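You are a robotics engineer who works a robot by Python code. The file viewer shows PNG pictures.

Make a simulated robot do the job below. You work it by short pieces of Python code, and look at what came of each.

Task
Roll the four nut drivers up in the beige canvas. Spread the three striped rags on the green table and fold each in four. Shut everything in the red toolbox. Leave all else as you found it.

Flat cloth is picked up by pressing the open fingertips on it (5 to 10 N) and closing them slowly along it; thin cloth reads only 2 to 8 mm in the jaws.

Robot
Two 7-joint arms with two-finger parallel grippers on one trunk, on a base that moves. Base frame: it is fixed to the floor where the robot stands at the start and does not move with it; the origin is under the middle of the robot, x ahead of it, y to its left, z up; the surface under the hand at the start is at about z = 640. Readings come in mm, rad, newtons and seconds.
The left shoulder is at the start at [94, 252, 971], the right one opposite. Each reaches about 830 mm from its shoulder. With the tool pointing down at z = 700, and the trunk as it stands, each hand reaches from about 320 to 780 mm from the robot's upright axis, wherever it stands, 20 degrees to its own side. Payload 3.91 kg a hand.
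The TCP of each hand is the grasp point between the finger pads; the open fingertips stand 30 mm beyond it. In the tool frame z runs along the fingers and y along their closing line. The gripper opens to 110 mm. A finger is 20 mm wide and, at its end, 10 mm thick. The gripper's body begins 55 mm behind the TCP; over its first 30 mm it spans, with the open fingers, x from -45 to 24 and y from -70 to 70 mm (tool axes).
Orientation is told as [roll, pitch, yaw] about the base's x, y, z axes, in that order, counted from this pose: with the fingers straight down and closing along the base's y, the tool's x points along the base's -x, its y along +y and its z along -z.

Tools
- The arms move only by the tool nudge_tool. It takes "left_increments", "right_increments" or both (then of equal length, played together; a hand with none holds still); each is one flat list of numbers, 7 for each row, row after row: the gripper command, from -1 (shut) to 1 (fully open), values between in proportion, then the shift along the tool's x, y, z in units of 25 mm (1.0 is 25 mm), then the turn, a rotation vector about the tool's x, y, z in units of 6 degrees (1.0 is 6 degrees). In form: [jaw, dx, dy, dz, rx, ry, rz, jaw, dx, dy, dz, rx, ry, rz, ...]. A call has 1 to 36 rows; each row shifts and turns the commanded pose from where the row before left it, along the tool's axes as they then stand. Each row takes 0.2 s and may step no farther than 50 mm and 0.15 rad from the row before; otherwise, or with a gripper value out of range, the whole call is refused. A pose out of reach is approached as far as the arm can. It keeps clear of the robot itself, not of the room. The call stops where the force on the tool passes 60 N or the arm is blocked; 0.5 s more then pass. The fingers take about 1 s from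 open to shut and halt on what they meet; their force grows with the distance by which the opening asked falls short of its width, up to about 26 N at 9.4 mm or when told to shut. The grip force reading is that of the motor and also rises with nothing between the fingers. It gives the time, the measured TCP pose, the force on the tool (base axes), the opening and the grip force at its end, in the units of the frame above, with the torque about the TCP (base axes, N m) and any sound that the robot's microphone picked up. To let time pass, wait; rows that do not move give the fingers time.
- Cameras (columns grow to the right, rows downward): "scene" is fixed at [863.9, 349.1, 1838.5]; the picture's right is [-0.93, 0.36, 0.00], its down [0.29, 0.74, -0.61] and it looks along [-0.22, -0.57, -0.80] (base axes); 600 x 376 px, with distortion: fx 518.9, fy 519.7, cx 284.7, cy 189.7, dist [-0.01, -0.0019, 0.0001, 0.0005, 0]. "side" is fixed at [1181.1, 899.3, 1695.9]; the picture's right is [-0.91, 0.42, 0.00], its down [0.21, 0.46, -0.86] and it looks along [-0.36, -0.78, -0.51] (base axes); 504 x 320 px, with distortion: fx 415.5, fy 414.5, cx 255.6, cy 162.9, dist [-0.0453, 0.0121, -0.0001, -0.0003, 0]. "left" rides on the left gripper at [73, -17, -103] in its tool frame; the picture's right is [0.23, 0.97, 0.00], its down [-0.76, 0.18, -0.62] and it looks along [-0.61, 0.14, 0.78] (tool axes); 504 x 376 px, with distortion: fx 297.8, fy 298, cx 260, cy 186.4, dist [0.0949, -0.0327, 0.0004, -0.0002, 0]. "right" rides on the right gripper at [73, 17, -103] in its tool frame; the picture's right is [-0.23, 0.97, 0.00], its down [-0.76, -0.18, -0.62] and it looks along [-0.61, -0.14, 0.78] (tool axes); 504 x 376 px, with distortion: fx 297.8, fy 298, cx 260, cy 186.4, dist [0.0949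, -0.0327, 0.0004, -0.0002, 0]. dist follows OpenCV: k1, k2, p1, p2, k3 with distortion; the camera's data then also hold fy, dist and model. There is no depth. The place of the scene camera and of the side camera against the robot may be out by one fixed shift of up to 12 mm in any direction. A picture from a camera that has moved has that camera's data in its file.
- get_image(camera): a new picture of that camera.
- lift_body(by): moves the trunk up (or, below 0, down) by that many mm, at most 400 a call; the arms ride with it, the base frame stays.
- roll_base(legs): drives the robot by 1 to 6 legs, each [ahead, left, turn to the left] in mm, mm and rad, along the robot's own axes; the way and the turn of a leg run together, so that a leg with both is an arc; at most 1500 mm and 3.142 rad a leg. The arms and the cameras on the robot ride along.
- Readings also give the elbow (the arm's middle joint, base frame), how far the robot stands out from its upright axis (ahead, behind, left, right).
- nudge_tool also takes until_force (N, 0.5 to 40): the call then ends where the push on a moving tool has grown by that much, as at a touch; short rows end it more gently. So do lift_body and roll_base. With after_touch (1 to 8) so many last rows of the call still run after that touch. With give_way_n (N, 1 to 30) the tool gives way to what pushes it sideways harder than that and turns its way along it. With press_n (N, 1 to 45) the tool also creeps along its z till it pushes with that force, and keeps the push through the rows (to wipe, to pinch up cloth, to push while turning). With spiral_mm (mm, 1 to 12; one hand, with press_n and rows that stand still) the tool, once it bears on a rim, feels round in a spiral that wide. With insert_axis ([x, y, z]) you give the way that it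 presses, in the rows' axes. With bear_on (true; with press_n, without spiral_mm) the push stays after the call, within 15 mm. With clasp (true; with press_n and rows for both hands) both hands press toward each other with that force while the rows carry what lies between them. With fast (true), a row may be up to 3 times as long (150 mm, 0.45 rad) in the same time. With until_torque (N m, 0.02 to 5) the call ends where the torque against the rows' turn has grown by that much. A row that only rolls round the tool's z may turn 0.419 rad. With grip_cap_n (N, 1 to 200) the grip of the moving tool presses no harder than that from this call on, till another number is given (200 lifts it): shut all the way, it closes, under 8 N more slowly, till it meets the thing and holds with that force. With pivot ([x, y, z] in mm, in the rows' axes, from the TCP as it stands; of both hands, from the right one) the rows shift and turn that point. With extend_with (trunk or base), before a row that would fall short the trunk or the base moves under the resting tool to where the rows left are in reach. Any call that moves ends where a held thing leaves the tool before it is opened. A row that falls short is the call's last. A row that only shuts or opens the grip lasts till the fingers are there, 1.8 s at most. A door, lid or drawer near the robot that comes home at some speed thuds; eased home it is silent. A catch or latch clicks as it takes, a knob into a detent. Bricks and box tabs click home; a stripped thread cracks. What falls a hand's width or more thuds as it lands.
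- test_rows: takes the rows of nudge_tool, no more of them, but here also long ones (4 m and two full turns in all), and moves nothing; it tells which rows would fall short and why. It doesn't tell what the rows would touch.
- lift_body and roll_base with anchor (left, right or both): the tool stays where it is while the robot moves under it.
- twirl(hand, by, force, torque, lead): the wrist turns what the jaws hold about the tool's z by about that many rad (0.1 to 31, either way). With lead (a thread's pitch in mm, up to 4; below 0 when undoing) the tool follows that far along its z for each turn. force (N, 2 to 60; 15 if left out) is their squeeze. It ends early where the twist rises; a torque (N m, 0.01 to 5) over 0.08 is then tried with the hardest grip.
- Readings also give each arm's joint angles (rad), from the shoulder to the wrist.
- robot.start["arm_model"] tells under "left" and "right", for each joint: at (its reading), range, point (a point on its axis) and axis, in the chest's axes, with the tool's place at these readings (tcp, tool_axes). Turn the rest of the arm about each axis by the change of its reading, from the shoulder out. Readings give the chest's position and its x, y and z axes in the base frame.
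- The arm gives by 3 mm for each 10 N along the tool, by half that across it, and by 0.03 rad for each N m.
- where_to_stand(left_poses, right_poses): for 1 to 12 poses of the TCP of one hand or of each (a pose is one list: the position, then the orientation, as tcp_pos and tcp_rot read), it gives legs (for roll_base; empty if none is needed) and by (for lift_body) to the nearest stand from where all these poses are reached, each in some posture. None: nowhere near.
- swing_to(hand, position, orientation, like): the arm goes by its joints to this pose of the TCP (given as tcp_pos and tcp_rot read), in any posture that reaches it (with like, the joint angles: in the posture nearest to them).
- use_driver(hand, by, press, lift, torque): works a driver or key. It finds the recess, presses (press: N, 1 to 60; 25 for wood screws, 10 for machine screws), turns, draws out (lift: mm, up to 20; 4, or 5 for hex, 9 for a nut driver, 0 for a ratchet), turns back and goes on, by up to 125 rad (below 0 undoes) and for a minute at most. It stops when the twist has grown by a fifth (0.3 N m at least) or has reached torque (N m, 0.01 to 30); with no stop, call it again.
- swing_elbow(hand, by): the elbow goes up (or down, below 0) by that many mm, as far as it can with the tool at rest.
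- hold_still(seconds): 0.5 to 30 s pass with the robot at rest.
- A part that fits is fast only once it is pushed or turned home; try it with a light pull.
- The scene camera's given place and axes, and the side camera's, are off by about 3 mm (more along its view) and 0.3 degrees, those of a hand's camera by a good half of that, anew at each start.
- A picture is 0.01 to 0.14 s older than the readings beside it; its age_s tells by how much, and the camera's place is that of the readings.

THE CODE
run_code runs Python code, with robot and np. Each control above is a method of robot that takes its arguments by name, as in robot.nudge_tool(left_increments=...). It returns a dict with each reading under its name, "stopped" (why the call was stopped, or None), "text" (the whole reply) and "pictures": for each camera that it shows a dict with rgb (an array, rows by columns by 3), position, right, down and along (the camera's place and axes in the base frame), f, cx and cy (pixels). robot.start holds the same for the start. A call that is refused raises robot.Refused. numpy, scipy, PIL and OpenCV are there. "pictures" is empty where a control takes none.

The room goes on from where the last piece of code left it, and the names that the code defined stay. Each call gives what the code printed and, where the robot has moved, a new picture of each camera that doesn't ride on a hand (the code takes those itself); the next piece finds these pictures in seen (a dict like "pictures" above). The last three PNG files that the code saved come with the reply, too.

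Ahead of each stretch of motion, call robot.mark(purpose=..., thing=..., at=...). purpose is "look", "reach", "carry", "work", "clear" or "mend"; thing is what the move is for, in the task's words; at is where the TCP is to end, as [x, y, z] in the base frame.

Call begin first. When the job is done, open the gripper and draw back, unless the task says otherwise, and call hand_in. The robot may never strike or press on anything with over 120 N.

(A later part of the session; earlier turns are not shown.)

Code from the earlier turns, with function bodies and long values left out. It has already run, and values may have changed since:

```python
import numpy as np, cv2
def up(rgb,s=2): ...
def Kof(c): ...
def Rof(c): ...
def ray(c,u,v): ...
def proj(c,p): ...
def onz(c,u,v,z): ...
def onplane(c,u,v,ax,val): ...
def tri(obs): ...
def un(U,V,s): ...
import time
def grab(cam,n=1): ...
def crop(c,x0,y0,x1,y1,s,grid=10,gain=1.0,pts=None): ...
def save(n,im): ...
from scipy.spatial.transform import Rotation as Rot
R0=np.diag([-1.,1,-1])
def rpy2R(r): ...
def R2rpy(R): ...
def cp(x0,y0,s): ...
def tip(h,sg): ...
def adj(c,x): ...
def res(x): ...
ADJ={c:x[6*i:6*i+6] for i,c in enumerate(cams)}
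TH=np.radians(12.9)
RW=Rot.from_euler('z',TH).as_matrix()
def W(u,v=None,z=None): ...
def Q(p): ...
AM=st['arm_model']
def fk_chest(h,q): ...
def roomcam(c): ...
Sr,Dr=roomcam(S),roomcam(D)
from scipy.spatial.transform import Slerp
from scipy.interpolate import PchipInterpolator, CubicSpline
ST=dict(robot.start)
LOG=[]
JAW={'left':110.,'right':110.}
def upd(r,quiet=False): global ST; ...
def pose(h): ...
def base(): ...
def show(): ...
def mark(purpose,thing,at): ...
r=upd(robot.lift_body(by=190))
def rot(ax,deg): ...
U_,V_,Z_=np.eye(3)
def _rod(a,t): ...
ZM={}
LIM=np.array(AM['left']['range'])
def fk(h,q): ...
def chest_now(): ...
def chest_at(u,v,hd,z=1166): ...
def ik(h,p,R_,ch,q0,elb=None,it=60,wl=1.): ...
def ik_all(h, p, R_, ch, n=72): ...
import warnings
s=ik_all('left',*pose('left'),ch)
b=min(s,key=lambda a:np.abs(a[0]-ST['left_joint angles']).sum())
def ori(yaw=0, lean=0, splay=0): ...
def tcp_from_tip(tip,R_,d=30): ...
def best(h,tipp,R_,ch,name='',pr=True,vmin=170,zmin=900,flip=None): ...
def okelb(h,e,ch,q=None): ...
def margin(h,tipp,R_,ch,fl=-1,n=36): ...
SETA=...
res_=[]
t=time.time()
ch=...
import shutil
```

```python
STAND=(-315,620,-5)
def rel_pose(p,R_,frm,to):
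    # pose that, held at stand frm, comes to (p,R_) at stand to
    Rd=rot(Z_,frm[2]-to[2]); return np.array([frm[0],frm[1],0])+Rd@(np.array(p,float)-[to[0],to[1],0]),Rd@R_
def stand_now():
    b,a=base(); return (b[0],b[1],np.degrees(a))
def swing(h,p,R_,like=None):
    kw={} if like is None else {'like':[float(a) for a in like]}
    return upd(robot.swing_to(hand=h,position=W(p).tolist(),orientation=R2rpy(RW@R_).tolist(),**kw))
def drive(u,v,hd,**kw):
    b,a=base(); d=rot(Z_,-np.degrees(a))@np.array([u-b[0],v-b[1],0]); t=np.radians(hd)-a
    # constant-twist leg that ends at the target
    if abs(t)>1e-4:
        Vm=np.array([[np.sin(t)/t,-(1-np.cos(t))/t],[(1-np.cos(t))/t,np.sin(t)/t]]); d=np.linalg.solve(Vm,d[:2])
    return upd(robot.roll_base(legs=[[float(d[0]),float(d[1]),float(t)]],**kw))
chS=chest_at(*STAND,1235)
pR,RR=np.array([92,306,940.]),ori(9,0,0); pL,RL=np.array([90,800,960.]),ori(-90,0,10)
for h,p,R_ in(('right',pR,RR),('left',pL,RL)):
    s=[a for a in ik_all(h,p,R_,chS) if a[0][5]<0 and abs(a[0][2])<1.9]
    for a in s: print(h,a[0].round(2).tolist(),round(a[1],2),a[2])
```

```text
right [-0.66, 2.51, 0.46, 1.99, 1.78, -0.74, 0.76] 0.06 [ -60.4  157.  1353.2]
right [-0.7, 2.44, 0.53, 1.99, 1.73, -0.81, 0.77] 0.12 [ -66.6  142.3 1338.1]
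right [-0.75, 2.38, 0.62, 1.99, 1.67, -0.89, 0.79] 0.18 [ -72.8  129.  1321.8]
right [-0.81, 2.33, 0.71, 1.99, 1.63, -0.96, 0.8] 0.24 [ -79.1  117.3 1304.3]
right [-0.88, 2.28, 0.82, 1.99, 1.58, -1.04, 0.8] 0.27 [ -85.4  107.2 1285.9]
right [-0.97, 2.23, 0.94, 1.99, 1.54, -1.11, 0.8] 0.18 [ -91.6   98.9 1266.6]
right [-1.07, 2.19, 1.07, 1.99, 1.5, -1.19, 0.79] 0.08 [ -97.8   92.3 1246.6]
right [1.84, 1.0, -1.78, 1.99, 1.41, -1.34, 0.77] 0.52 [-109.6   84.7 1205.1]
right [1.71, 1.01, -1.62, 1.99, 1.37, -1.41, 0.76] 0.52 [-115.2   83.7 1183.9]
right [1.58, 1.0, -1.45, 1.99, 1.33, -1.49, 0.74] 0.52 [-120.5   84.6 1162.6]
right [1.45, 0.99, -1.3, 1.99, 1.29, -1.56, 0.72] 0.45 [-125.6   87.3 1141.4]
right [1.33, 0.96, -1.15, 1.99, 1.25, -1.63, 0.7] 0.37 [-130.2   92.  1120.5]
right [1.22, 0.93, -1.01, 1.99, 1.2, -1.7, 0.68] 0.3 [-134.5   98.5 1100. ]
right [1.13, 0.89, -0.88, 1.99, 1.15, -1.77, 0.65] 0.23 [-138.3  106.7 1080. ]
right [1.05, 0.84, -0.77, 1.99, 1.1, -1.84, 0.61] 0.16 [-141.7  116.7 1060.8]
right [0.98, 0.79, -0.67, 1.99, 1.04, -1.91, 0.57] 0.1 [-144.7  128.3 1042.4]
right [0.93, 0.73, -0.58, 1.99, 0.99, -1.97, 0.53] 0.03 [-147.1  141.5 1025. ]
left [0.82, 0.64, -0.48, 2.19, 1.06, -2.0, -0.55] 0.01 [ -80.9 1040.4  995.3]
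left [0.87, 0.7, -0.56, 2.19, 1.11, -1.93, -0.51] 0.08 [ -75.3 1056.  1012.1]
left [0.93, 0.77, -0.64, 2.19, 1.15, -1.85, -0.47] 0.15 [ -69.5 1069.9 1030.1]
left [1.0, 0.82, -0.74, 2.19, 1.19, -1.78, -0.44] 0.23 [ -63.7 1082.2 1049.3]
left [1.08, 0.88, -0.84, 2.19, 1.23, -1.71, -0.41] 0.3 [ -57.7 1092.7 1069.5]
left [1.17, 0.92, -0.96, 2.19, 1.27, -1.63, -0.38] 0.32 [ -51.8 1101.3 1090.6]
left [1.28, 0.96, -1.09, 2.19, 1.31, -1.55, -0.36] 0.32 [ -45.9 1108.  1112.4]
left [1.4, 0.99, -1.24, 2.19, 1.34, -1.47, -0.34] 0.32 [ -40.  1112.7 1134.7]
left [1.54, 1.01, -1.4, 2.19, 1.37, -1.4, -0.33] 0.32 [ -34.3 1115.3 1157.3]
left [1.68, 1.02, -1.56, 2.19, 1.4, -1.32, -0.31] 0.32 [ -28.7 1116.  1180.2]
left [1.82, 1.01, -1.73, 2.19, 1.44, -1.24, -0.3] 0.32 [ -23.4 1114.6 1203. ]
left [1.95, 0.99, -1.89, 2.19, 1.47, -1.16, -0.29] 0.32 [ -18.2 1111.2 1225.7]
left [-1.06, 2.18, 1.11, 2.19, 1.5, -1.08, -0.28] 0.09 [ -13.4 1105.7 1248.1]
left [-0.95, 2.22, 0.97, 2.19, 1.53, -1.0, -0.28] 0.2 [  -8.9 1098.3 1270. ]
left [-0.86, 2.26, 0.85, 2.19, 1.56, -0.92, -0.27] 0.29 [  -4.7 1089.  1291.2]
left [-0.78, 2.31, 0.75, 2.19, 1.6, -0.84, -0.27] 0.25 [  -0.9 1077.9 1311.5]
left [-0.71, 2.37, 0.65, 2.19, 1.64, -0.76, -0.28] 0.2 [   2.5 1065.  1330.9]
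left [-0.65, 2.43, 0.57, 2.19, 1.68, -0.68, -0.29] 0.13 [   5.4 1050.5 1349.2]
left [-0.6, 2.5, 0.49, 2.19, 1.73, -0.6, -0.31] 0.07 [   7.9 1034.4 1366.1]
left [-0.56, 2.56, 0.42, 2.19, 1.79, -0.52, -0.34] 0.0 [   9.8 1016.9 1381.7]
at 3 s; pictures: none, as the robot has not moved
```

```python
res_=[]
SETB=SETA+[('right',(95,306,890),ori(9,0,0)),('right',(118,85,880),ori(10,0,10)),('right',(120,480,880),ori(80,0,0))]
for u in(-360,-330,-300,-270):
    for v in(660,700,740):
      for hd in(-25,-15,-5):
        ch=chest_at(u,v,hd,1235); m=[margin(h,p,R_,ch,n=24)[1] for h,p,R_ in SETB]
        ev=[min([a[2][1] for a in ik_all(h,tcp_from_tip(p,R_),R_,ch,24) if a[0][5]<0] or [-1]) for h,p,R_ in SETB if h=='right']
        res_.append((round(min(m),2),u,v,hd,np.round(m,2).tolist(),np.round(ev).tolist()))
for a in sorted(res_,reverse=True)[:12]: print(a)
```

```text
(np.float64(0.28), -270, 740, -15, [0.62, 0.76, 0.71, 0.56, 0.71, 0.78, 0.59, 0.57, 0.69, 0.5, 0.28, 0.43, 0.65], [187.0, 201.0, 189.0, 247.0, 283.0, 293.0, 186.0, 320.0, 174.0, 175.0, 244.0])
(np.float64(0.22), -270, 700, -15, [0.39, 0.42, 0.51, 0.81, 0.65, 0.74, 0.55, 0.6, 0.68, 0.63, 0.22, 0.29, 0.63], [156.0, 161.0, 146.0, 192.0, 269.0, 274.0, 159.0, 290.0, 142.0, 134.0, 227.0])
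(np.float64(0.18), -300, 660, -15, [0.35, 0.39, 0.46, 0.62, 0.63, 0.63, 0.5, 0.58, 0.53, 0.7, 0.18, 0.22, 0.58], [140.0, 142.0, 120.0, 175.0, 272.0, 281.0, 145.0, 309.0, 125.0, 106.0, 226.0])
(np.float64(0.17), -270, 660, -15, [0.34, 0.36, 0.44, 0.55, 0.6, 0.69, 0.49, 0.52, 0.67, 0.75, 0.17, 0.17, 0.57], [128.0, 125.0, 105.0, 147.0, 259.0, 258.0, 134.0, 265.0, 113.0, 94.0, 213.0])
(np.float64(0.16), -270, 740, -5, [0.53, 0.53, 0.52, 0.91, 0.6, 0.69, 0.45, 0.4, 0.68, 0.16, 0.37, 0.43, 0.47], [173.0, 180.0, 170.0, 204.0, 266.0, 267.0, 173.0, 274.0, 163.0, 161.0, 226.0])
(np.float64(0.15), -270, 700, -5, [0.47, 0.47, 0.44, 0.59, 0.63, 0.73, 0.41, 0.52, 0.66, 0.34, 0.15, 0.31, 0.48], [140.0, 143.0, 129.0, 159.0, 254.0, 248.0, 144.0, 246.0, 129.0, 120.0, 211.0])
(np.float64(0.12), -270, 660, -25, [0.44, 0.46, 0.44, 0.59, 0.5, 0.44, 0.42, 0.38, 0.26, 0.73, 0.12, 0.26, 0.61], [150.0, 159.0, 137.0, 203.0, 282.0, 296.0, 154.0, 351.0, 136.0, 120.0, 237.0])
(np.float64(0.12), -300, 700, -5, [0.47, 0.48, 0.46, 0.67, 0.74, 0.75, 0.45, 0.52, 0.65, 0.23, 0.12, 0.35, 0.59], [150.0, 155.0, 140.0, 179.0, 265.0, 266.0, 153.0, 274.0, 138.0, 128.0, 222.0])
(np.float64(0.08), -330, 660, -5, [0.43, 0.45, 0.4, 0.59, 0.71, 0.78, 0.4, 0.63, 0.72, 0.26, 0.08, 0.28, 0.67], [132.0, 135.0, 113.0, 160.0, 267.0, 271.0, 139.0, 285.0, 119.0, 100.0, 222.0])
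(np.float64(0.06), -300, 700, -15, [0.4, 0.57, 0.45, 0.53, 0.66, 0.7, 0.55, 0.64, 0.57, 0.58, 0.06, 0.31, 0.63], [168.0, 179.0, 162.0, 229.0, 283.0, 296.0, 169.0, 337.0, 153.0, 147.0, 240.0])
(np.float64(0.06), -300, 660, -5, [0.42, 0.43, 0.38, 0.53, 0.69, 0.78, 0.39, 0.61, 0.71, 0.4, 0.06, 0.25, 0.62], [121.0, 119.0, 101.0, 137.0, 254.0, 251.0, 129.0, 249.0, 108.0, 89.0, 210.0])
(np.float64(0.05), -270, 660, -5, [0.41, 0.41, 0.36, 0.53, 0.67, 0.78, 0.38, 0.59, 0.69, 0.47, 0.05, 0.24, 0.5], [110.0, 106.0, 91.0, 119.0, 245.0, 234.0, 120.0, 223.0, 98.0, 81.0, 199.0])
at 3 s; pictures: none, as the robot has not moved
```

```python
STAND=(-275,730,-13); chS=chest_at(*STAND,1235)
pR,RR=np.array([88,306,905.]),ori(9,0,0); pL,RL=np.array([110,800,950.]),ori(-90,0,10)
likes={}
for h,p,R_ in(('right',pR,RR),('left',pL,RL)):
    s=[a for a in ik_all(h,p,R_,chS) if a[0][5]<0 and abs(a[0][2])<1.9 and a[0][0]>0]
    b=min(s,key=lambda a:abs(a[0][5]+1.7)); likes[h]=b[0]; print(h,b[0].round(2).tolist(),b[1],b[2])
mark('reach','black nut driver',pR)
upd(robot.lift_body(by=70))
p,R_=rel_pose(pR,RR,stand_now(),STAND); print(p); swing('right',p,R_,likes['right'])
```

```text
right [1.0, 0.93, -0.77, 1.86, 1.09, -1.7, 0.3] 0.306535927870051 [-198.2  193.5 1069. ]
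left [1.13, 0.76, -1.0, 2.27, 1.13, -1.71, -0.06] 0.24154016732519556 [  63.5 1127.1 1056. ]
t 4.3 stopped: None | base [-496.2  802.7] -13.1 chest [-489.8  798.6 1242. ]
  left [ -88.7  649.7 1309.9] z [0.01, 0.0, -1.0] x [-0.97, 0.23, -0.0] F [0.1 0.5 0.3] w 110.1 g 0.1 elb [-129.9  924.9 1366.1] q [2.17, -0.06, -1.23, 1.13, -1.35, 2.0, -1.84]
  right [-287.5  286.9 1212.9] z [0.0, 0.0, -1.0] x [-0.97, 0.23, -0.0] F [-0.1  0.   0. ] w 110.1 g 0.0 elb [-593.   247.2 1363. ] q [0.43, 1.94, 0.07, 2.02, 2.02, -1.65, 0.45]
[-134.2  377.9  905. ]
t 7.2 stopped: None | base [-496.3  802.8] -13.1 chest [-491.   799.4 1242.1]
  left [ -90.7  650.4 1311.9] z [0.01, 0.0, -1.0] x [-0.97, 0.23, -0.01] F [0.1 0.2 0. ] w 110.1 g 0.1 elb [-130.7  924.9 1367. ] q [2.17, -0.06, -1.23, 1.14, -1.35, 2.0, -1.83]
  right [-134.1  378.2  904.4] z [-0.0, 0.0, -1.0] x [-0.99, -0.15, -0.0] F [ 0.4 -0.4 -0.3] w 110.1 g 0.1 elb [-425.1  276.5 1075. ] q [0.92, 0.88, -0.8, 1.77, 1.07, -1.68, 0.26]
at 7 s; pictures: scene, side
```

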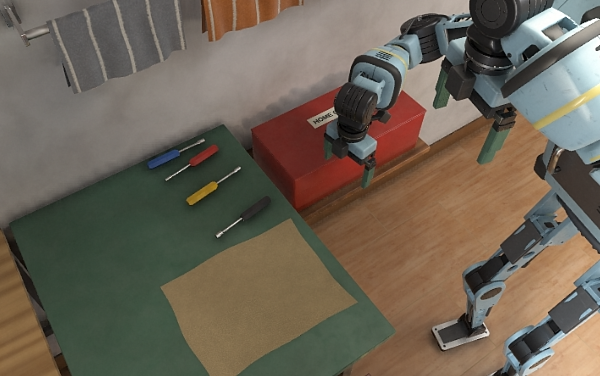

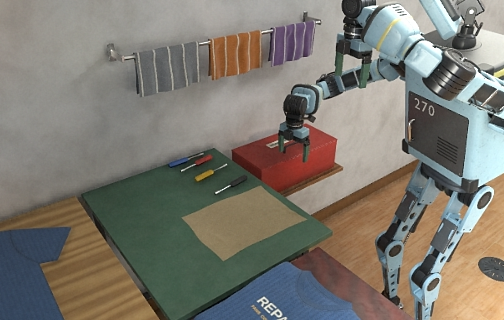

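```python
print(ST['chest position'],ST['chest axes'],ST['stands out'])
def look(cam,n=1):
    c=grab(cam,n)
    if cam in('scene','side'): c=adj(c,ADJ[cam])
    return roomcam(c)
cr=look('right',2); save('a.png',crop(cr,0,0,504,300,3,grid=20,gain=1.3))
CH_REL=None
def chest_at(u,v,hd):
    c,Rc=chest_now(); p,R_=rel_pose(c,Rc,(u,v,hd),stand_now()); return p,R_
for stand in [(-275,730,-13),(-245,720,-13),(-230,700,-10)]:
    ch=chest_at(*stand); m=[margin(h,p,R_,ch,n=48)[1] for h,p,R_ in SETB]
    ev=[min([a[2][1] for a in ik_all(h,tcp_from_tip(p,R_),R_,ch,24) if a[0][5]<0] or [-1]) for h,p,R_ in SETB if h=='right']
    print(stand,np.round(m,2).tolist(),np.round(ev))
```

```text
[3.9, 0.1, 1242.1] [[0.9745, 0.0, -0.2243], [0.0, 1.0, 0.0], [0.2243, 0.0, 0.9745]] [500.0, 280.0, 310.0, 580.0]
(-275, 730, -13) [0.73, 0.83, 0.87, 0.3, 0.75, 0.79, 0.65, 0.56, 0.64, 0.38, 0.39, 0.45, 0.71] [189. 206. 193. 277. 290. 304. 188. 343. 174. 175. 250.]
(-245, 720, -13) [0.53, 0.6, 0.57, 0.76, 0.73, 0.78, 0.52, 0.57, 0.73, 0.49, 0.19, 0.34, 0.61] [169. 178. 165. 211. 273. 279. 171. 294. 156. 153. 233.]
(-230, 700, -10) [0.44, 0.44, 0.47, 0.62, 0.66, 0.76, 0.44, 0.58, 0.71, 0.5, 0.17, 0.31, 0.5] [143. 145. 133. 165. 257. 253. 148. 253. 131. 123. 214.]
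at 7 s; pictures: a.png
```

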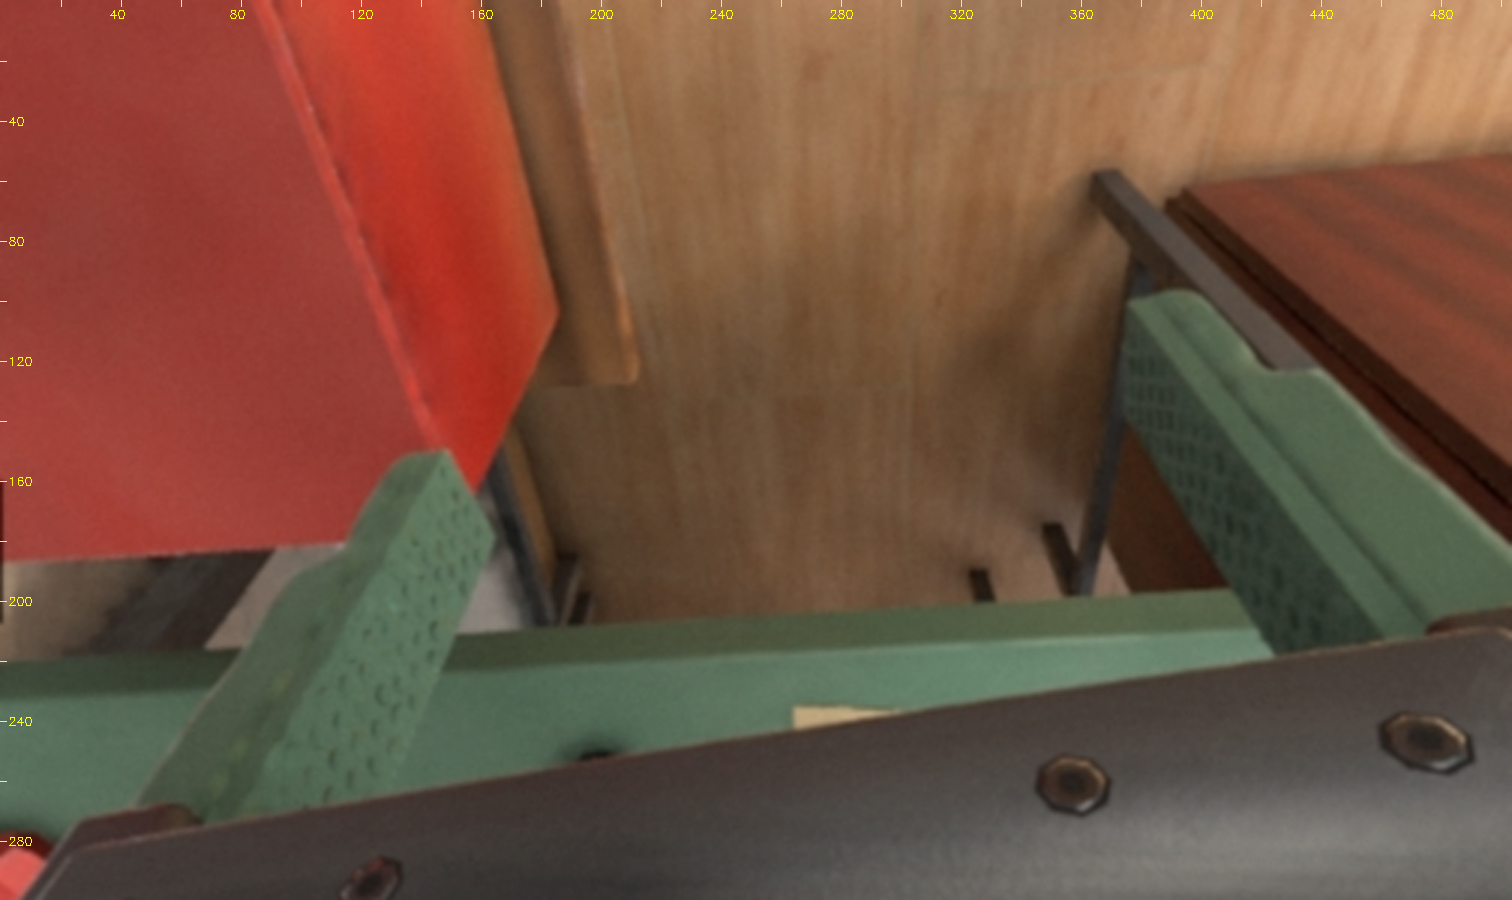

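```python
STAND=(-265,728,-13)
pL,RL=np.array([110,770,940.]),ori(-90,0,10)
s=[a for a in ik_all('left',pL,RL,chest_at(*STAND)) if a[0][5]<0 and abs(a[0][2])<1.9 and a[0][0]>0]
b=min(s,key=lambda a:abs(a[0][5]+1.65)); print(b)
p,R_=rel_pose(pL,RL,stand_now(),STAND)
mark('reach','beige canvas',pL)
swing('left',p,R_,b[0])
mark('reach','black nut driver',[98,304,905])
drive(*STAND)
cr=look('right',2); save('a.png',crop(cr,0,0,504,300,3,grid=20,gain=1.3,pts=[[36,296,812],[122.6,309.5,812],[199.4,320.3,812],[21.3,367.1,802.4]]))
```

```text
(array([ 1.1,  0.7, -1.2,  2.2,  1.1, -1.6, -0. ]), np.float64(0.35119510437220347), array([  70.9, 1104.4, 1073.1]))
t 13.2 stopped: None | base [-496.3  802.8] -13.1 chest [-490.5  799.3 1241.2]
  left [-121.7  843.9  940.1] z [-0.0, -0.18, -0.98] x [0.01, 0.98, -0.18] F [-2.8 -0.5 -1.5] w 110.1 g 0.0 elb [-160.  1177.9 1072. ] q [1.11, 0.69, -1.16, 2.17, 1.11, -1.62, -0.04]
  right [-134.3  377.6  905. ] z [0.0, 0.0, -1.0] x [-0.99, -0.15, -0.0] F [ 0.4 -0.2 -0.3] w 110.1 g 0.1 elb [-425.3  275.4 1074.3] q [0.92, 0.88, -0.8, 1.77, 1.07, -1.68, 0.27]
t 15.4 stopped: None | base [-257.7  723.7] -12.3 chest [-253.5  724.1 1241.2]
  left [115.2 772.5 940. ] z [-0.0, -0.18, -0.98] x [-0.01, 0.98, -0.18] F [-3.2 -0.4 -1.1] w 110.1 g 0.2 elb [  73.3 1107.1 1071.8] q [1.11, 0.69, -1.16, 2.16, 1.11, -1.62, -0.04]
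  right [106.8 306.2 904.7] z [-0.0, 0.0, -1.0] x [-0.99, -0.16, 0.0] F [ 0.6 -0.2 -0.5] w 110.1 g 0.1 elb [-183.5  201.6 1073.9] q [0.92, 0.88, -0.8, 1.77, 1.07, -1.68, 0.27]
at 15 s; pictures: scene, side, a.png
```

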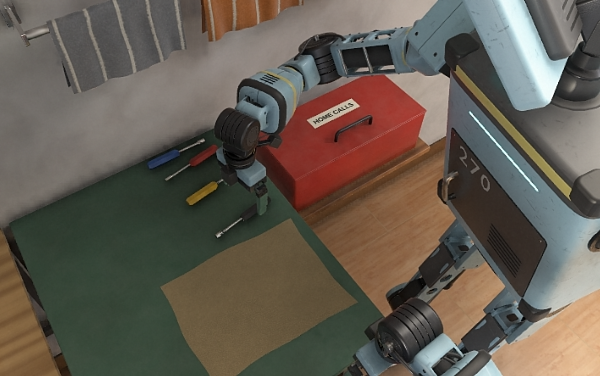

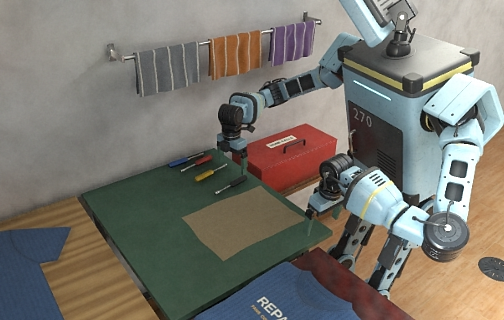

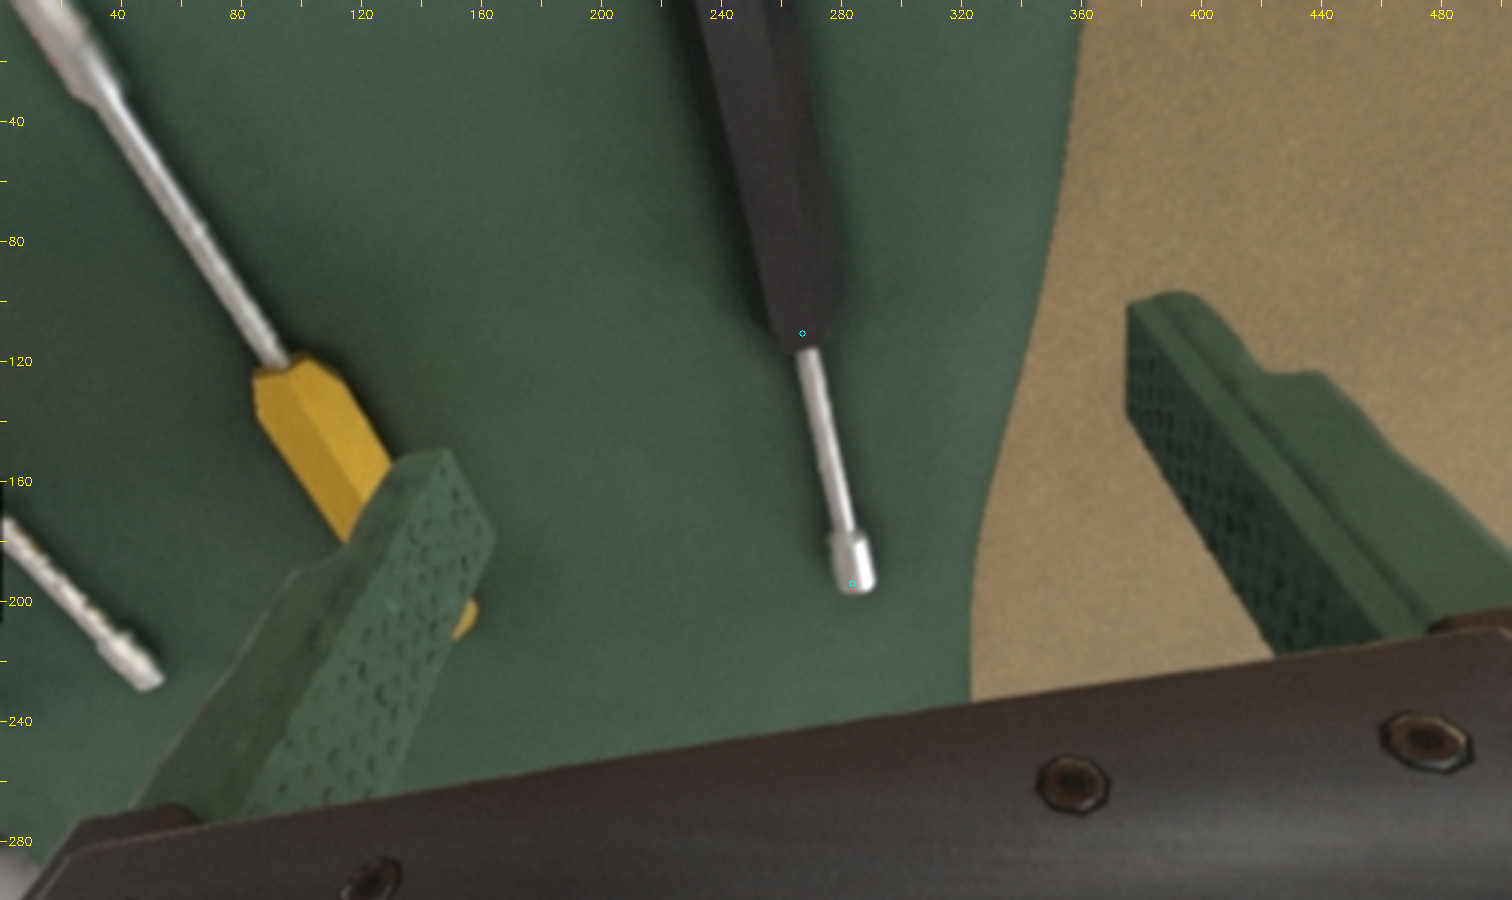

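```python
def ortho(c,u0,u1,v0,v1,z=802,s=2.,grid=50,gain=1.3):
    # top view: up = +u, left = +v
    us=u1-(np.arange(int((u1-u0)*s))+.5)/s; vs=v1-(np.arange(int((v1-v0)*s))+.5)/s
    VV,UU=np.meshgrid(vs,us); pts=np.stack([UU.ravel(),VV.ravel(),np.full(UU.size,z)],1)
    q=(pts-c['position'])@Rof(c).T; xn=q[:,0]/q[:,2]; yn=q[:,1]/q[:,2]; r2=xn**2+yn**2; k=c['dist']
    f=1+k[0]*r2+k[1]*r2**2; xd=xn*f+2*k[2]*xn*yn+k[3]*(r2+2*xn**2); yd=yn*f+k[2]*(r2+2*yn**2)+2*k[3]*xn*yn
    X=c['f']*xd+c['cx']; Y=c['fy']*yd+c['cy']; bad=(q[:,2]<=0)|(r2>1.6); X[bad]=-9
    im=cv2.remap(np.asarray(c['rgb']),X.reshape(UU.shape).astype(np.float32),Y.reshape(UU.shape).astype(np.float32),cv2.INTER_CUBIC)
    im=np.clip(im*gain,0,255).astype(np.uint8)
    if grid:
        for u in range(int(np.ceil(u0/grid))*grid,int(u1),grid):
            for v in range(int(np.ceil(v0/grid))*grid,int(v1),grid):
                cv2.drawMarker(im,(int((v1-v)*s),int((u1-u)*s)),(0,255,255),cv2.MARKER_CROSS,7,1)
            cv2.putText(im,str(u),(2,int((u1-u)*s)+4),0,.45,(255,255,0),1)
        for v in range(int(np.ceil(v0/grid))*grid,int(v1),grid): cv2.putText(im,str(v),(int((v1-v)*s)-14,12),0,.45,(255,255,0),1)
    return im
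save('a.png',np.hstack([ortho(Sr,-10,400,330,670),ortho(Dr,-10,400,330,670)]))
save('b.png',ortho(cr,30,260,70,400,z=811,s=4,grid=20))
```

```text
at 15 s; pictures: a.png, b.png
```

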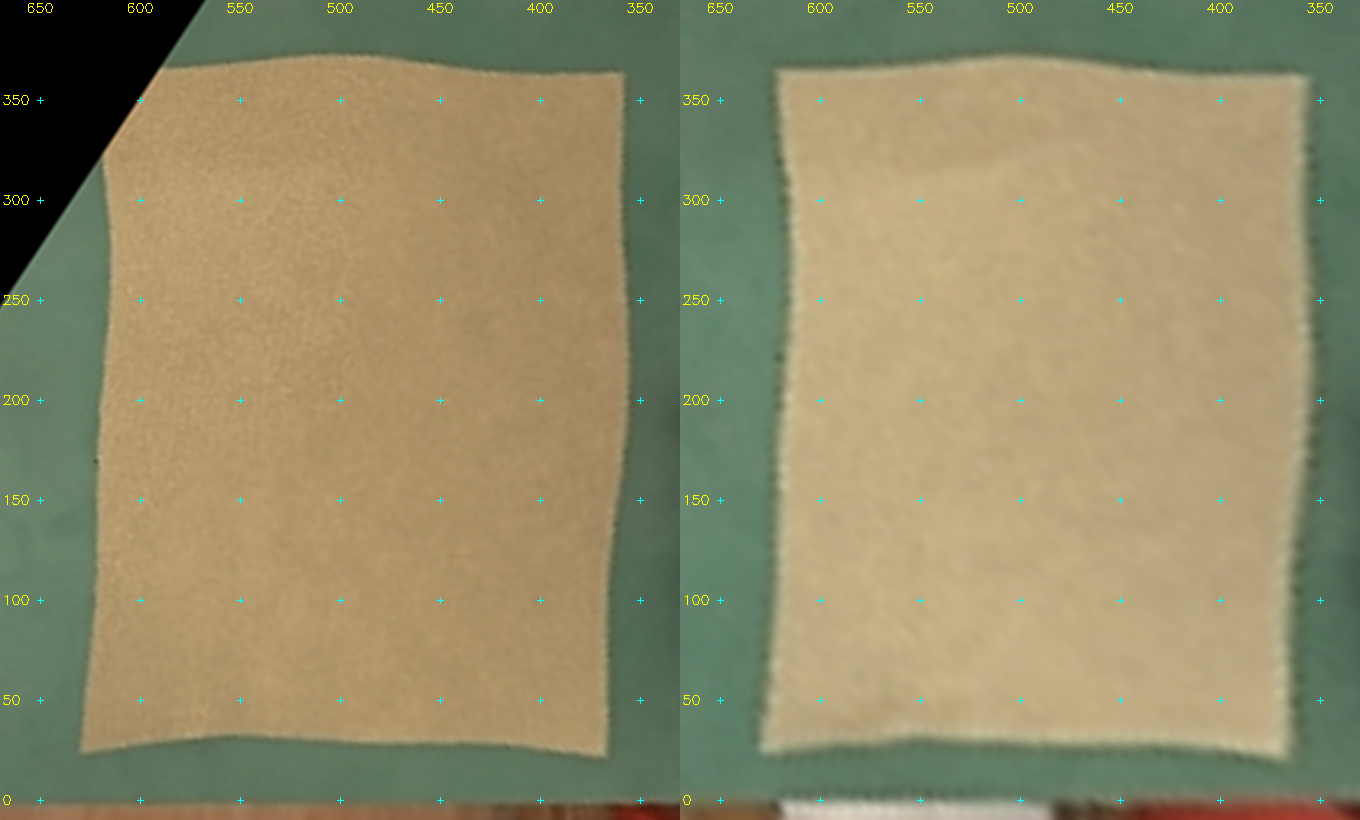

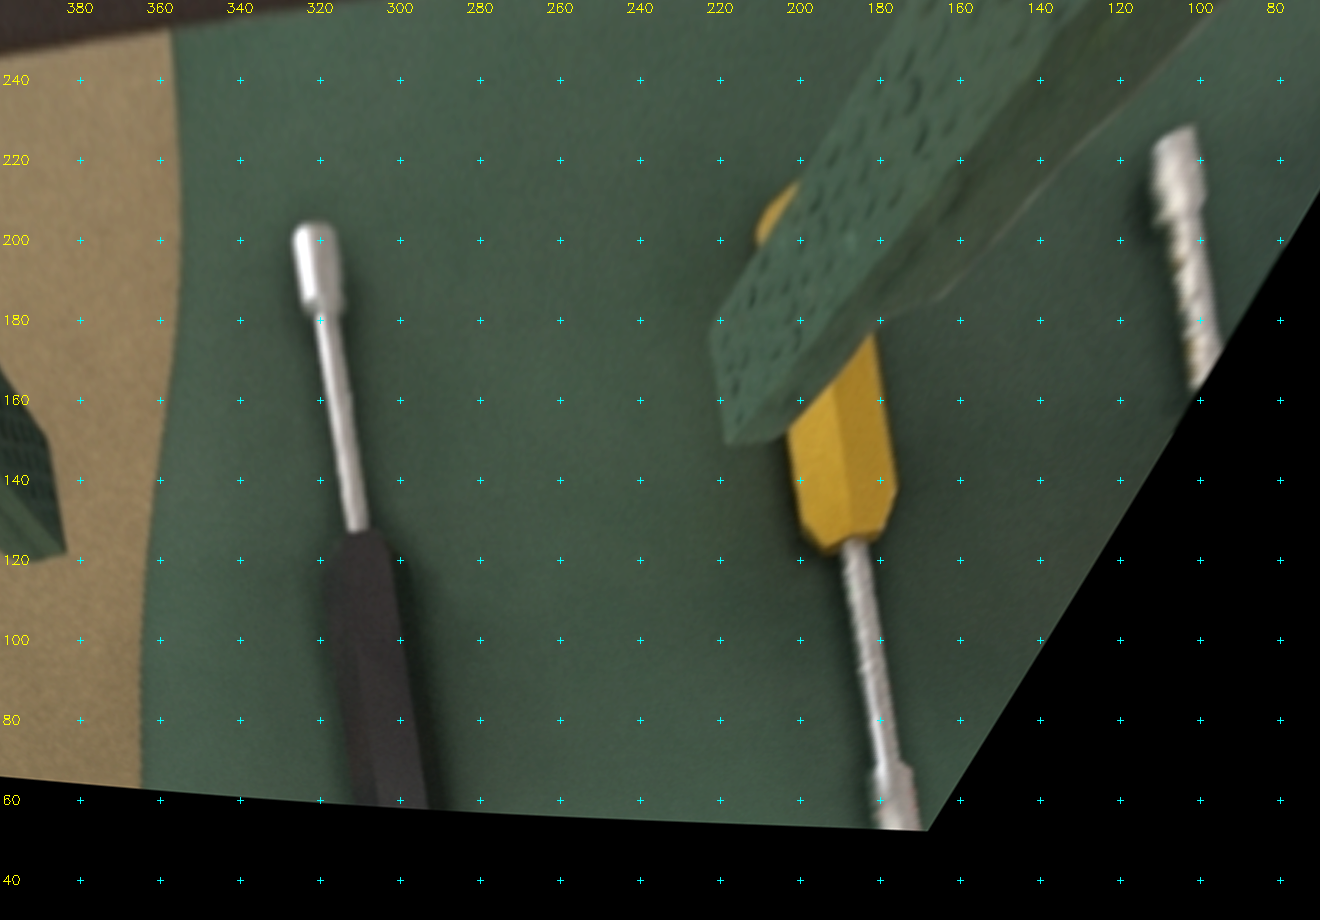

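```python
from scipy.interpolate import CubicHermiteSpline
def jawcmd(w): return float(np.clip(-1+2*w/110.,-1,1))
def interp(p0,R0_,j0,keys,off=30,ease=True):
    # keys: (rows, point, R, jaw); point lies 'off' mm along the fingers from the TCP
    ts=[0];Ps=[p0+off*R0_[:,2]];Rs=[R0_];Js=[j0]
    for n,p,R_,j in keys:
        ts.append(ts[-1]+n); Ps.append(Ps[-1] if p is None else np.array(p,float)); Rs.append(Rs[-1] if R_ is None else R_); Js.append(Js[-1] if j is None else j)
    ts=np.array(ts,float); Ps=np.array(Ps); T=np.arange(1,ts[-1]+1)
    if len(ts)>2: d=PchipInterpolator(ts,Ps).derivative()(ts)
    else: d=np.tile((Ps[1]-Ps[0])/ts[1],(2,1))
    if ease: d[0]*=.5; d[-1]*=.3
    Pt=CubicHermiteSpline(ts,Ps,d)(T); Rt=Slerp(ts,Rot.from_matrix(np.array(Rs)))(T).as_matrix(); Jt=np.interp(T,ts,Js)
    return [(p-off*R_[:,2],R_,j) for p,R_,j in zip(Pt,Rt,Jt)]
def torows(p,R_,seq):
    out=[]
    for p1,R1,j in seq:
        d=R_.T@(p1-p); w=Rot.from_matrix(R_.T@R1).as_rotvec()
        assert np.linalg.norm(d)<49.9 and np.linalg.norm(w)<.1499,('row too long',len(out)//7,np.linalg.norm(d),np.linalg.norm(w))
        out+=[jawcmd(j),*(d/25),*(w/np.radians(6))]; p,R_=p1,R1
    return [float(a) for a in out]
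def tipof(h):
    p,R_=pose(h); return p+30*R_[:,2]
def go(left=None,right=None,test=False,off=30,ease=True,quiet=False,**kw):
    a={};seqs={}
    for h,k in(('left',left),('right',right)):
        if k is None: continue
        p,R_=pose(h); seqs[h]=interp(p,R_,JAW[h],k,off,ease); a[h+'_increments']=torows(p,R_,seqs[h])
    if test:
        r=robot.test_rows(**a); print(r['text']); return r
    r=upd(robot.nudge_tool(**a,**kw),quiet)
    for h in seqs:
        JAW[h]=seqs[h][-1][2]; p,R_=pose(h)
        if not quiet: print('   ',h,'tip',tipof(h),'miss',p-seqs[h][-1][0],round(np.degrees(np.linalg.norm(Rot.from_matrix(R_.T@seqs[h][-1][1]).as_rotvec())),1))
    return r
g=np.array([94.8,305.4,804.]); Rg=ori(8.5)
mark('reach','black nut driver',g+[0,0,30])
go(right=[(3,g+[0,0,22],Rg,48),(2,g,Rg,44)])
cr=look('right'); save('a.png',crop(cr,0,0,504,300,2,grid=20,gain=1.3,pts=[[36,296,810],[124,310,810],[201,321,810]]))
```

```text
t 16.8 stopped: None | base [-257.5  723.5] -12.3 chest [-253.8  724.2 1241.2]
  left [115.  772.6 940.2] z [-0.0, -0.18, -0.98] x [-0.01, 0.98, -0.18] F [-2.9 -0.2 -1.4] w 110.1 g 0.1 elb [  73.8 1106.9 1072.1] q [1.11, 0.69, -1.16, 2.16, 1.11, -1.62, -0.04]
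  right [ 95.  305.5 834.2] z [-0.0, 0.0, -1.0] x [-0.99, -0.15, 0.0] F [ 0.5 -0.  -0.1] w 45.8 g 0.1 elb [-197.   210.8 1051.9] q [0.81, 0.86, -0.84, 1.69, 0.98, -1.53, 0.24]
  >> right joints allow a turn about the tool's z of: [3.84, -3.316]
    right tip [ 94.9 305.6 804.2] miss [0.2 0.1 0.2] 0.2
at 17 s; pictures: scene, side, a.png
```

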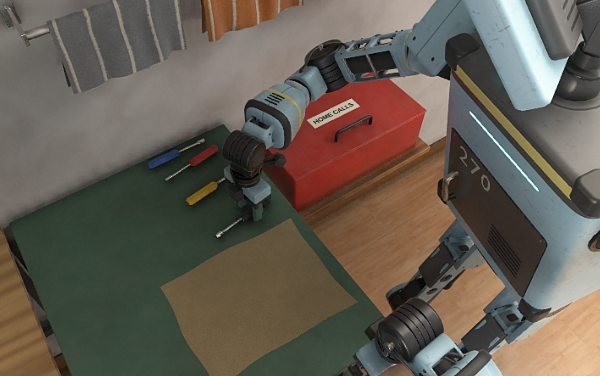

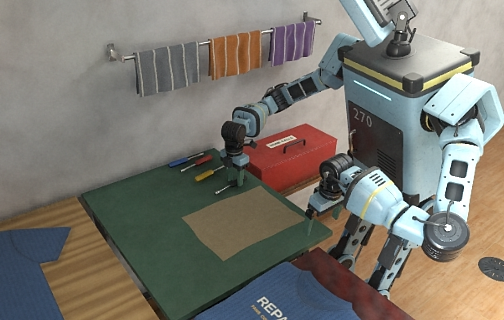

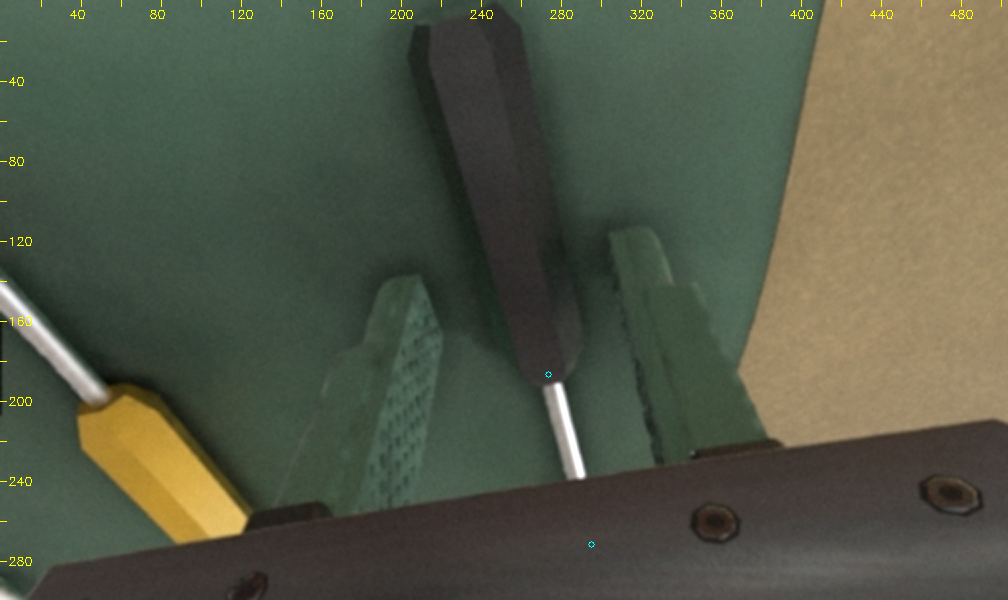

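```python
def grip(h,w,n=1,**kw):
    hs=['left','right'] if h=='both' else [h]
    r=upd(robot.nudge_tool(**{k+'_increments':[jawcmd(w),0,0,0,0,0,0]*n for k in hs},**kw))
    for k in hs: JAW[k]=w
    return r
grip('right',0,grip_cap_n=15)
assert 12<ST['right_grip_width']<28
def slot(i,left): 
    u=198-25*i; vc=488.7+(198-u)*.022
    return np.array([u+(30 if left else -30)*.022,vc+(30 if left else -30),807.])
pl=slot(0,False); Rp=ori(88.7)
mark('carry','black nut driver',pl+[0,0,30])
go(right=[(2,g+[4,6,35],ori(14),0),(9,pl+[-4,-8,32],ori(85),0),(3,pl,Rp,0)])
cr=look('right'); save('a.png',crop(cr,0,0,504,300,2,grid=20,gain=1.2))
```

```text
t 18.3 stopped: None | base [-257.5  723.5] -12.3 chest [-253.9  724.4 1241.2]
  left [114.9 772.7 940.1] z [-0.0, -0.18, -0.98] x [-0.01, 0.98, -0.18] F [-3.  -0.2 -1.4] w 110.1 g 0.0 elb [  73.8 1106.9 1072.1] q [1.11, 0.69, -1.16, 2.16, 1.11, -1.62, -0.04]
  right [ 95.  305.5 834.2] z [-0.0, 0.0, -1.0] x [-0.99, -0.15, 0.0] F [ 0.6 -0.4 -0.1] w 22.1 g 15.6 elb [-197.   210.8 1051.9] q [0.81, 0.86, -0.84, 1.69, 0.98, -1.53, 0.24]
  >> right joints allow a turn about the tool's z of: [3.84, -3.316]
t 21.5 stopped: None | base [-257.5  723.5] -12.3 chest [-253.8  724.2 1241.2]
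  left [115.  772.6 940.2] z [-0.0, -0.18, -0.98] x [-0.01, 0.98, -0.18] F [-2.9 -0.3 -1.4] w 110.1 g 0.1 elb [  73.8 1106.9 1072.1] q [1.11, 0.69, -1.16, 2.16, 1.11, -1.62, -0.04]
  right [197.4 459.4 837.1] z [0.0, -0.0, -1.0] x [-0.02, -1.0, 0.0] F [ 2.2 -1.2 -2.3] w 22.1 g 15.8 elb [ -68.9  303.4 1052. ] q [1.13, 0.45, -1.15, 1.4, 0.96, -1.55, -0.93]
  >> right joints allow a turn about the tool's z of: [4.712, -2.094]
    right tip [197.5 459.3 807.1] miss [0.  0.7 0.1] 0.3
at 22 s; pictures: scene, side, a.png
```

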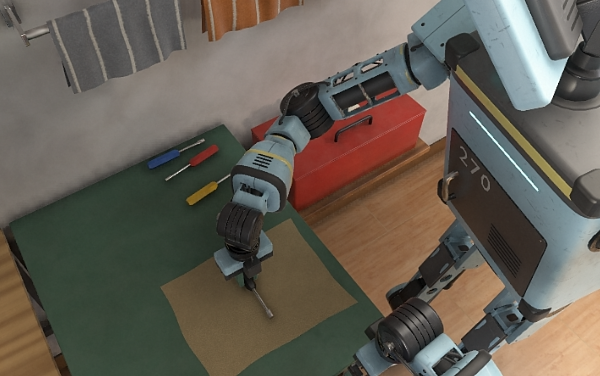

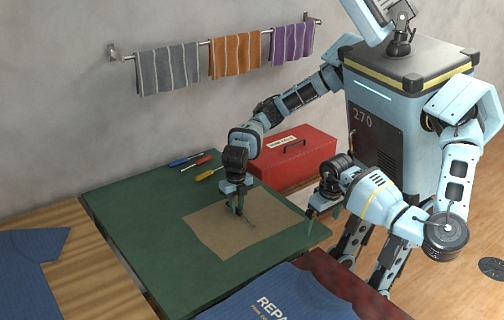

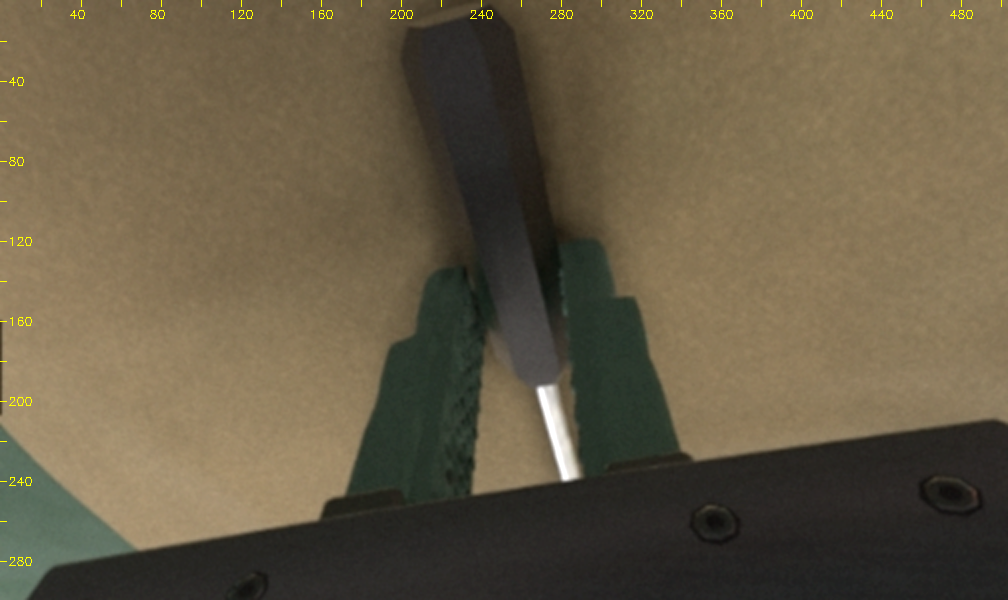

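```python
mark('clear','black nut driver',pl+[0,0,60])
grip('right',32)
g=np.array([152.,190.3,804.]); Rg=ori(7.5)
mark('reach','yellow nut driver',g+[0,0,30])
go(right=[(2,pl+[-2,-4,34],ori(85),34),(10,g+[2,6,40],ori(9),46),(1,g+[0,0,28],Rg,46)])
cr=look('right'); sc=look('scene')
save('a.png',np.hstack([ortho(cr,60,260,60,260,z=811,s=3,grid=20),ortho(sc,60,260,370,620,z=812,s=3,grid=20)]))
```

```text
t 22.1 stopped: None | base [-257.5  723.5] -12.3 chest [-253.9  724.4 1241.3]
  left [114.9 772.7 940.1] z [-0.0, -0.18, -0.98] x [-0.01, 0.98, -0.18] F [-3.  -0.4 -1.3] w 110.1 g 0.0 elb [  73.8 1106.9 1072.1] q [1.11, 0.69, -1.16, 2.16, 1.11, -1.62, -0.04]
  right [197.1 459.3 837. ] z [0.0, -0.0, -1.0] x [-0.02, -1.0, 0.0] F [ 2.  -1.2 -1.5] w 32.0 g 0.0 elb [ -69.1  303.6 1051.1] q [1.13, 0.45, -1.15, 1.4, 0.96, -1.54, -0.93]
  >> right joints allow a turn about the tool's z of: [4.712, -2.094]
t 25.1 stopped: None | base [-257.5  723.5] -12.3 chest [-253.8  724.1 1241.2]
  left [114.9 772.6 940.1] z [-0.0, -0.18, -0.98] x [-0.01, 0.98, -0.18] F [-3.1 -0.2 -1.1] w 110.1 g 0.0 elb [  73.8 1106.9 1072.1] q [1.11, 0.69, -1.16, 2.16, 1.11, -1.62, -0.04]
  right [152.3 189.  861.6] z [-0.0, 0.0, -1.0] x [-0.99, -0.13, 0.0] F [ 0.4 -0.4 -0.2] w 45.0 g 0.0 elb [-153.8  211.3 1081. ] q [1.03, 0.82, -0.82, 1.23, 1.06, -1.52, -0.12]
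  >> right joints allow a turn about the tool's z of: [4.189, -2.967]
    right tip [152.2 189.  831.6] miss [ 0.3 -1.3 -0.4] 0.2
at 25 s; pictures: scene, side, a.png
```

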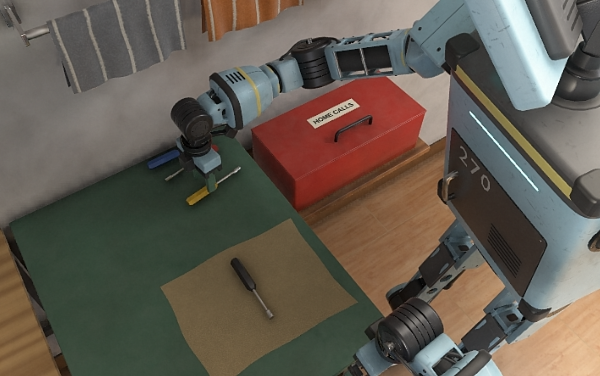

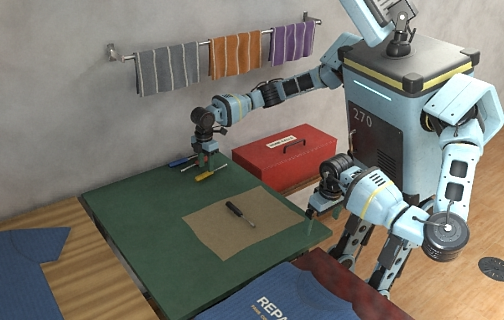

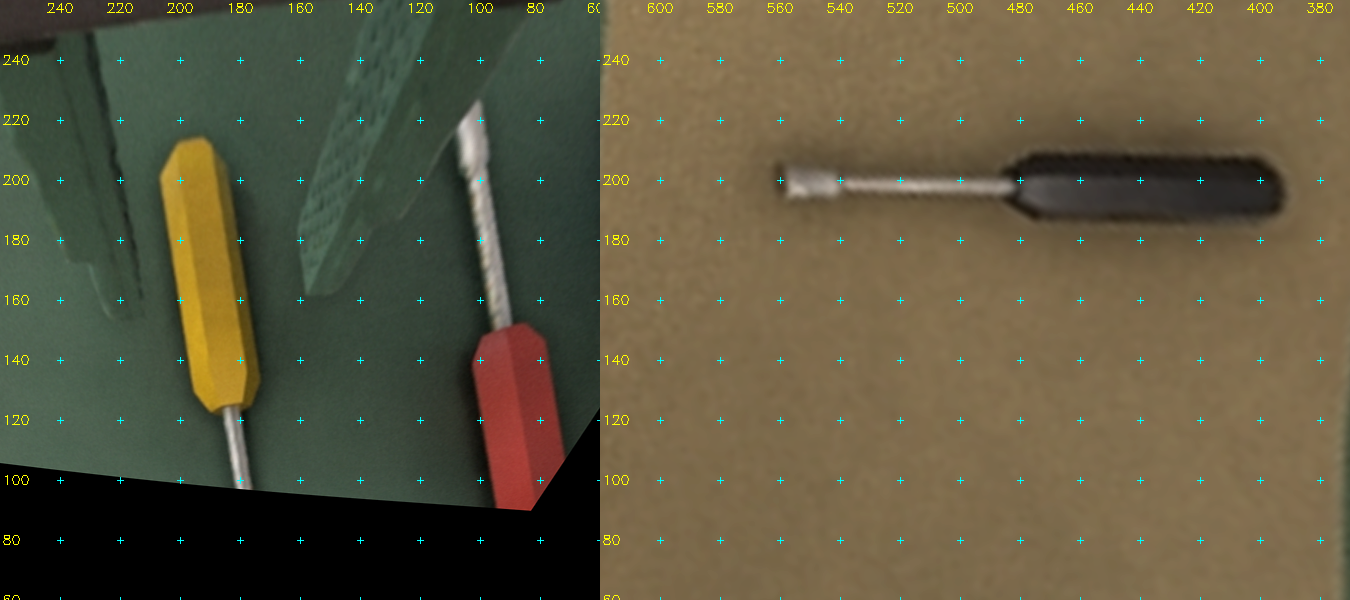

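```python
g=np.array([154.,187,804.]); Rg=ori(8)
go(right=[(2,g,Rg,46)],quiet=True)
grip('right',0)
assert 15<ST['right_grip_width']<28
pl=np.array([173.,522,807.]); 
mark('carry','yellow nut driver',pl+[0,0,30])
go(right=[(2,g+[2,8,38],ori(13),0),(10,pl+[-3,-10,36],ori(86),0),(3,pl,Rp,0)])
cr=look('right'); save('a.png',crop(cr,0,0,504,300,2,grid=20,gain=1.2))
```

```text
t 27.6 stopped: None | base [-257.5  723.5] -12.3 chest [-253.8  724.3 1241.2]
  left [114.9 772.7 940.2] z [-0.0, -0.18, -0.98] x [-0.01, 0.98, -0.18] F [-3.  -0.3 -1.4] w 110.1 g 0.1 elb [  73.8 1106.9 1072.1] q [1.11, 0.69, -1.16, 2.16, 1.11, -1.62, -0.04]
  right [154.2 187.8 834.4] z [0.0, -0.0, -1.0] x [-0.99, -0.14, -0.0] F [ 0.2 -0.3 -0.1] w 21.4 g 15.0 elb [-149.9  218.6 1072. ] q [1.0, 0.78, -0.83, 1.17, 1.03, -1.46, -0.15]
  >> right joints allow a turn about the tool's z of: [4.189, -2.793]
t 31.1 stopped: None | base [-257.5  723.5] -12.3 chest [-254.   724.3 1241.4]
  left [115.  772.6 940.2] z [-0.0, -0.18, -0.98] x [-0.01, 0.98, -0.18] F [-2.7 -0.6 -1.5] w 110.1 g 0.2 elb [  73.  1107.2 1071.9] q [1.11, 0.69, -1.16, 2.16, 1.11, -1.62, -0.04]
  right [172.  521.6 838. ] z [-0.0, 0.0, -1.0] x [-0.02, -1.0, -0.0] F [ 2.  -1.2 -1.9] w 21.3 g 15.3 elb [ -64.3  323.9 1040. ] q [1.1, 0.38, -1.19, 1.5, 0.93, -1.59, -0.77]
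  >> right joints allow a turn about the tool's z of: [4.538, -2.269]
    right tip [171.9 521.6 808. ] miss [-1.  -0.4  1. ] 0.3
at 31 s; pictures: scene, side, a.png
```

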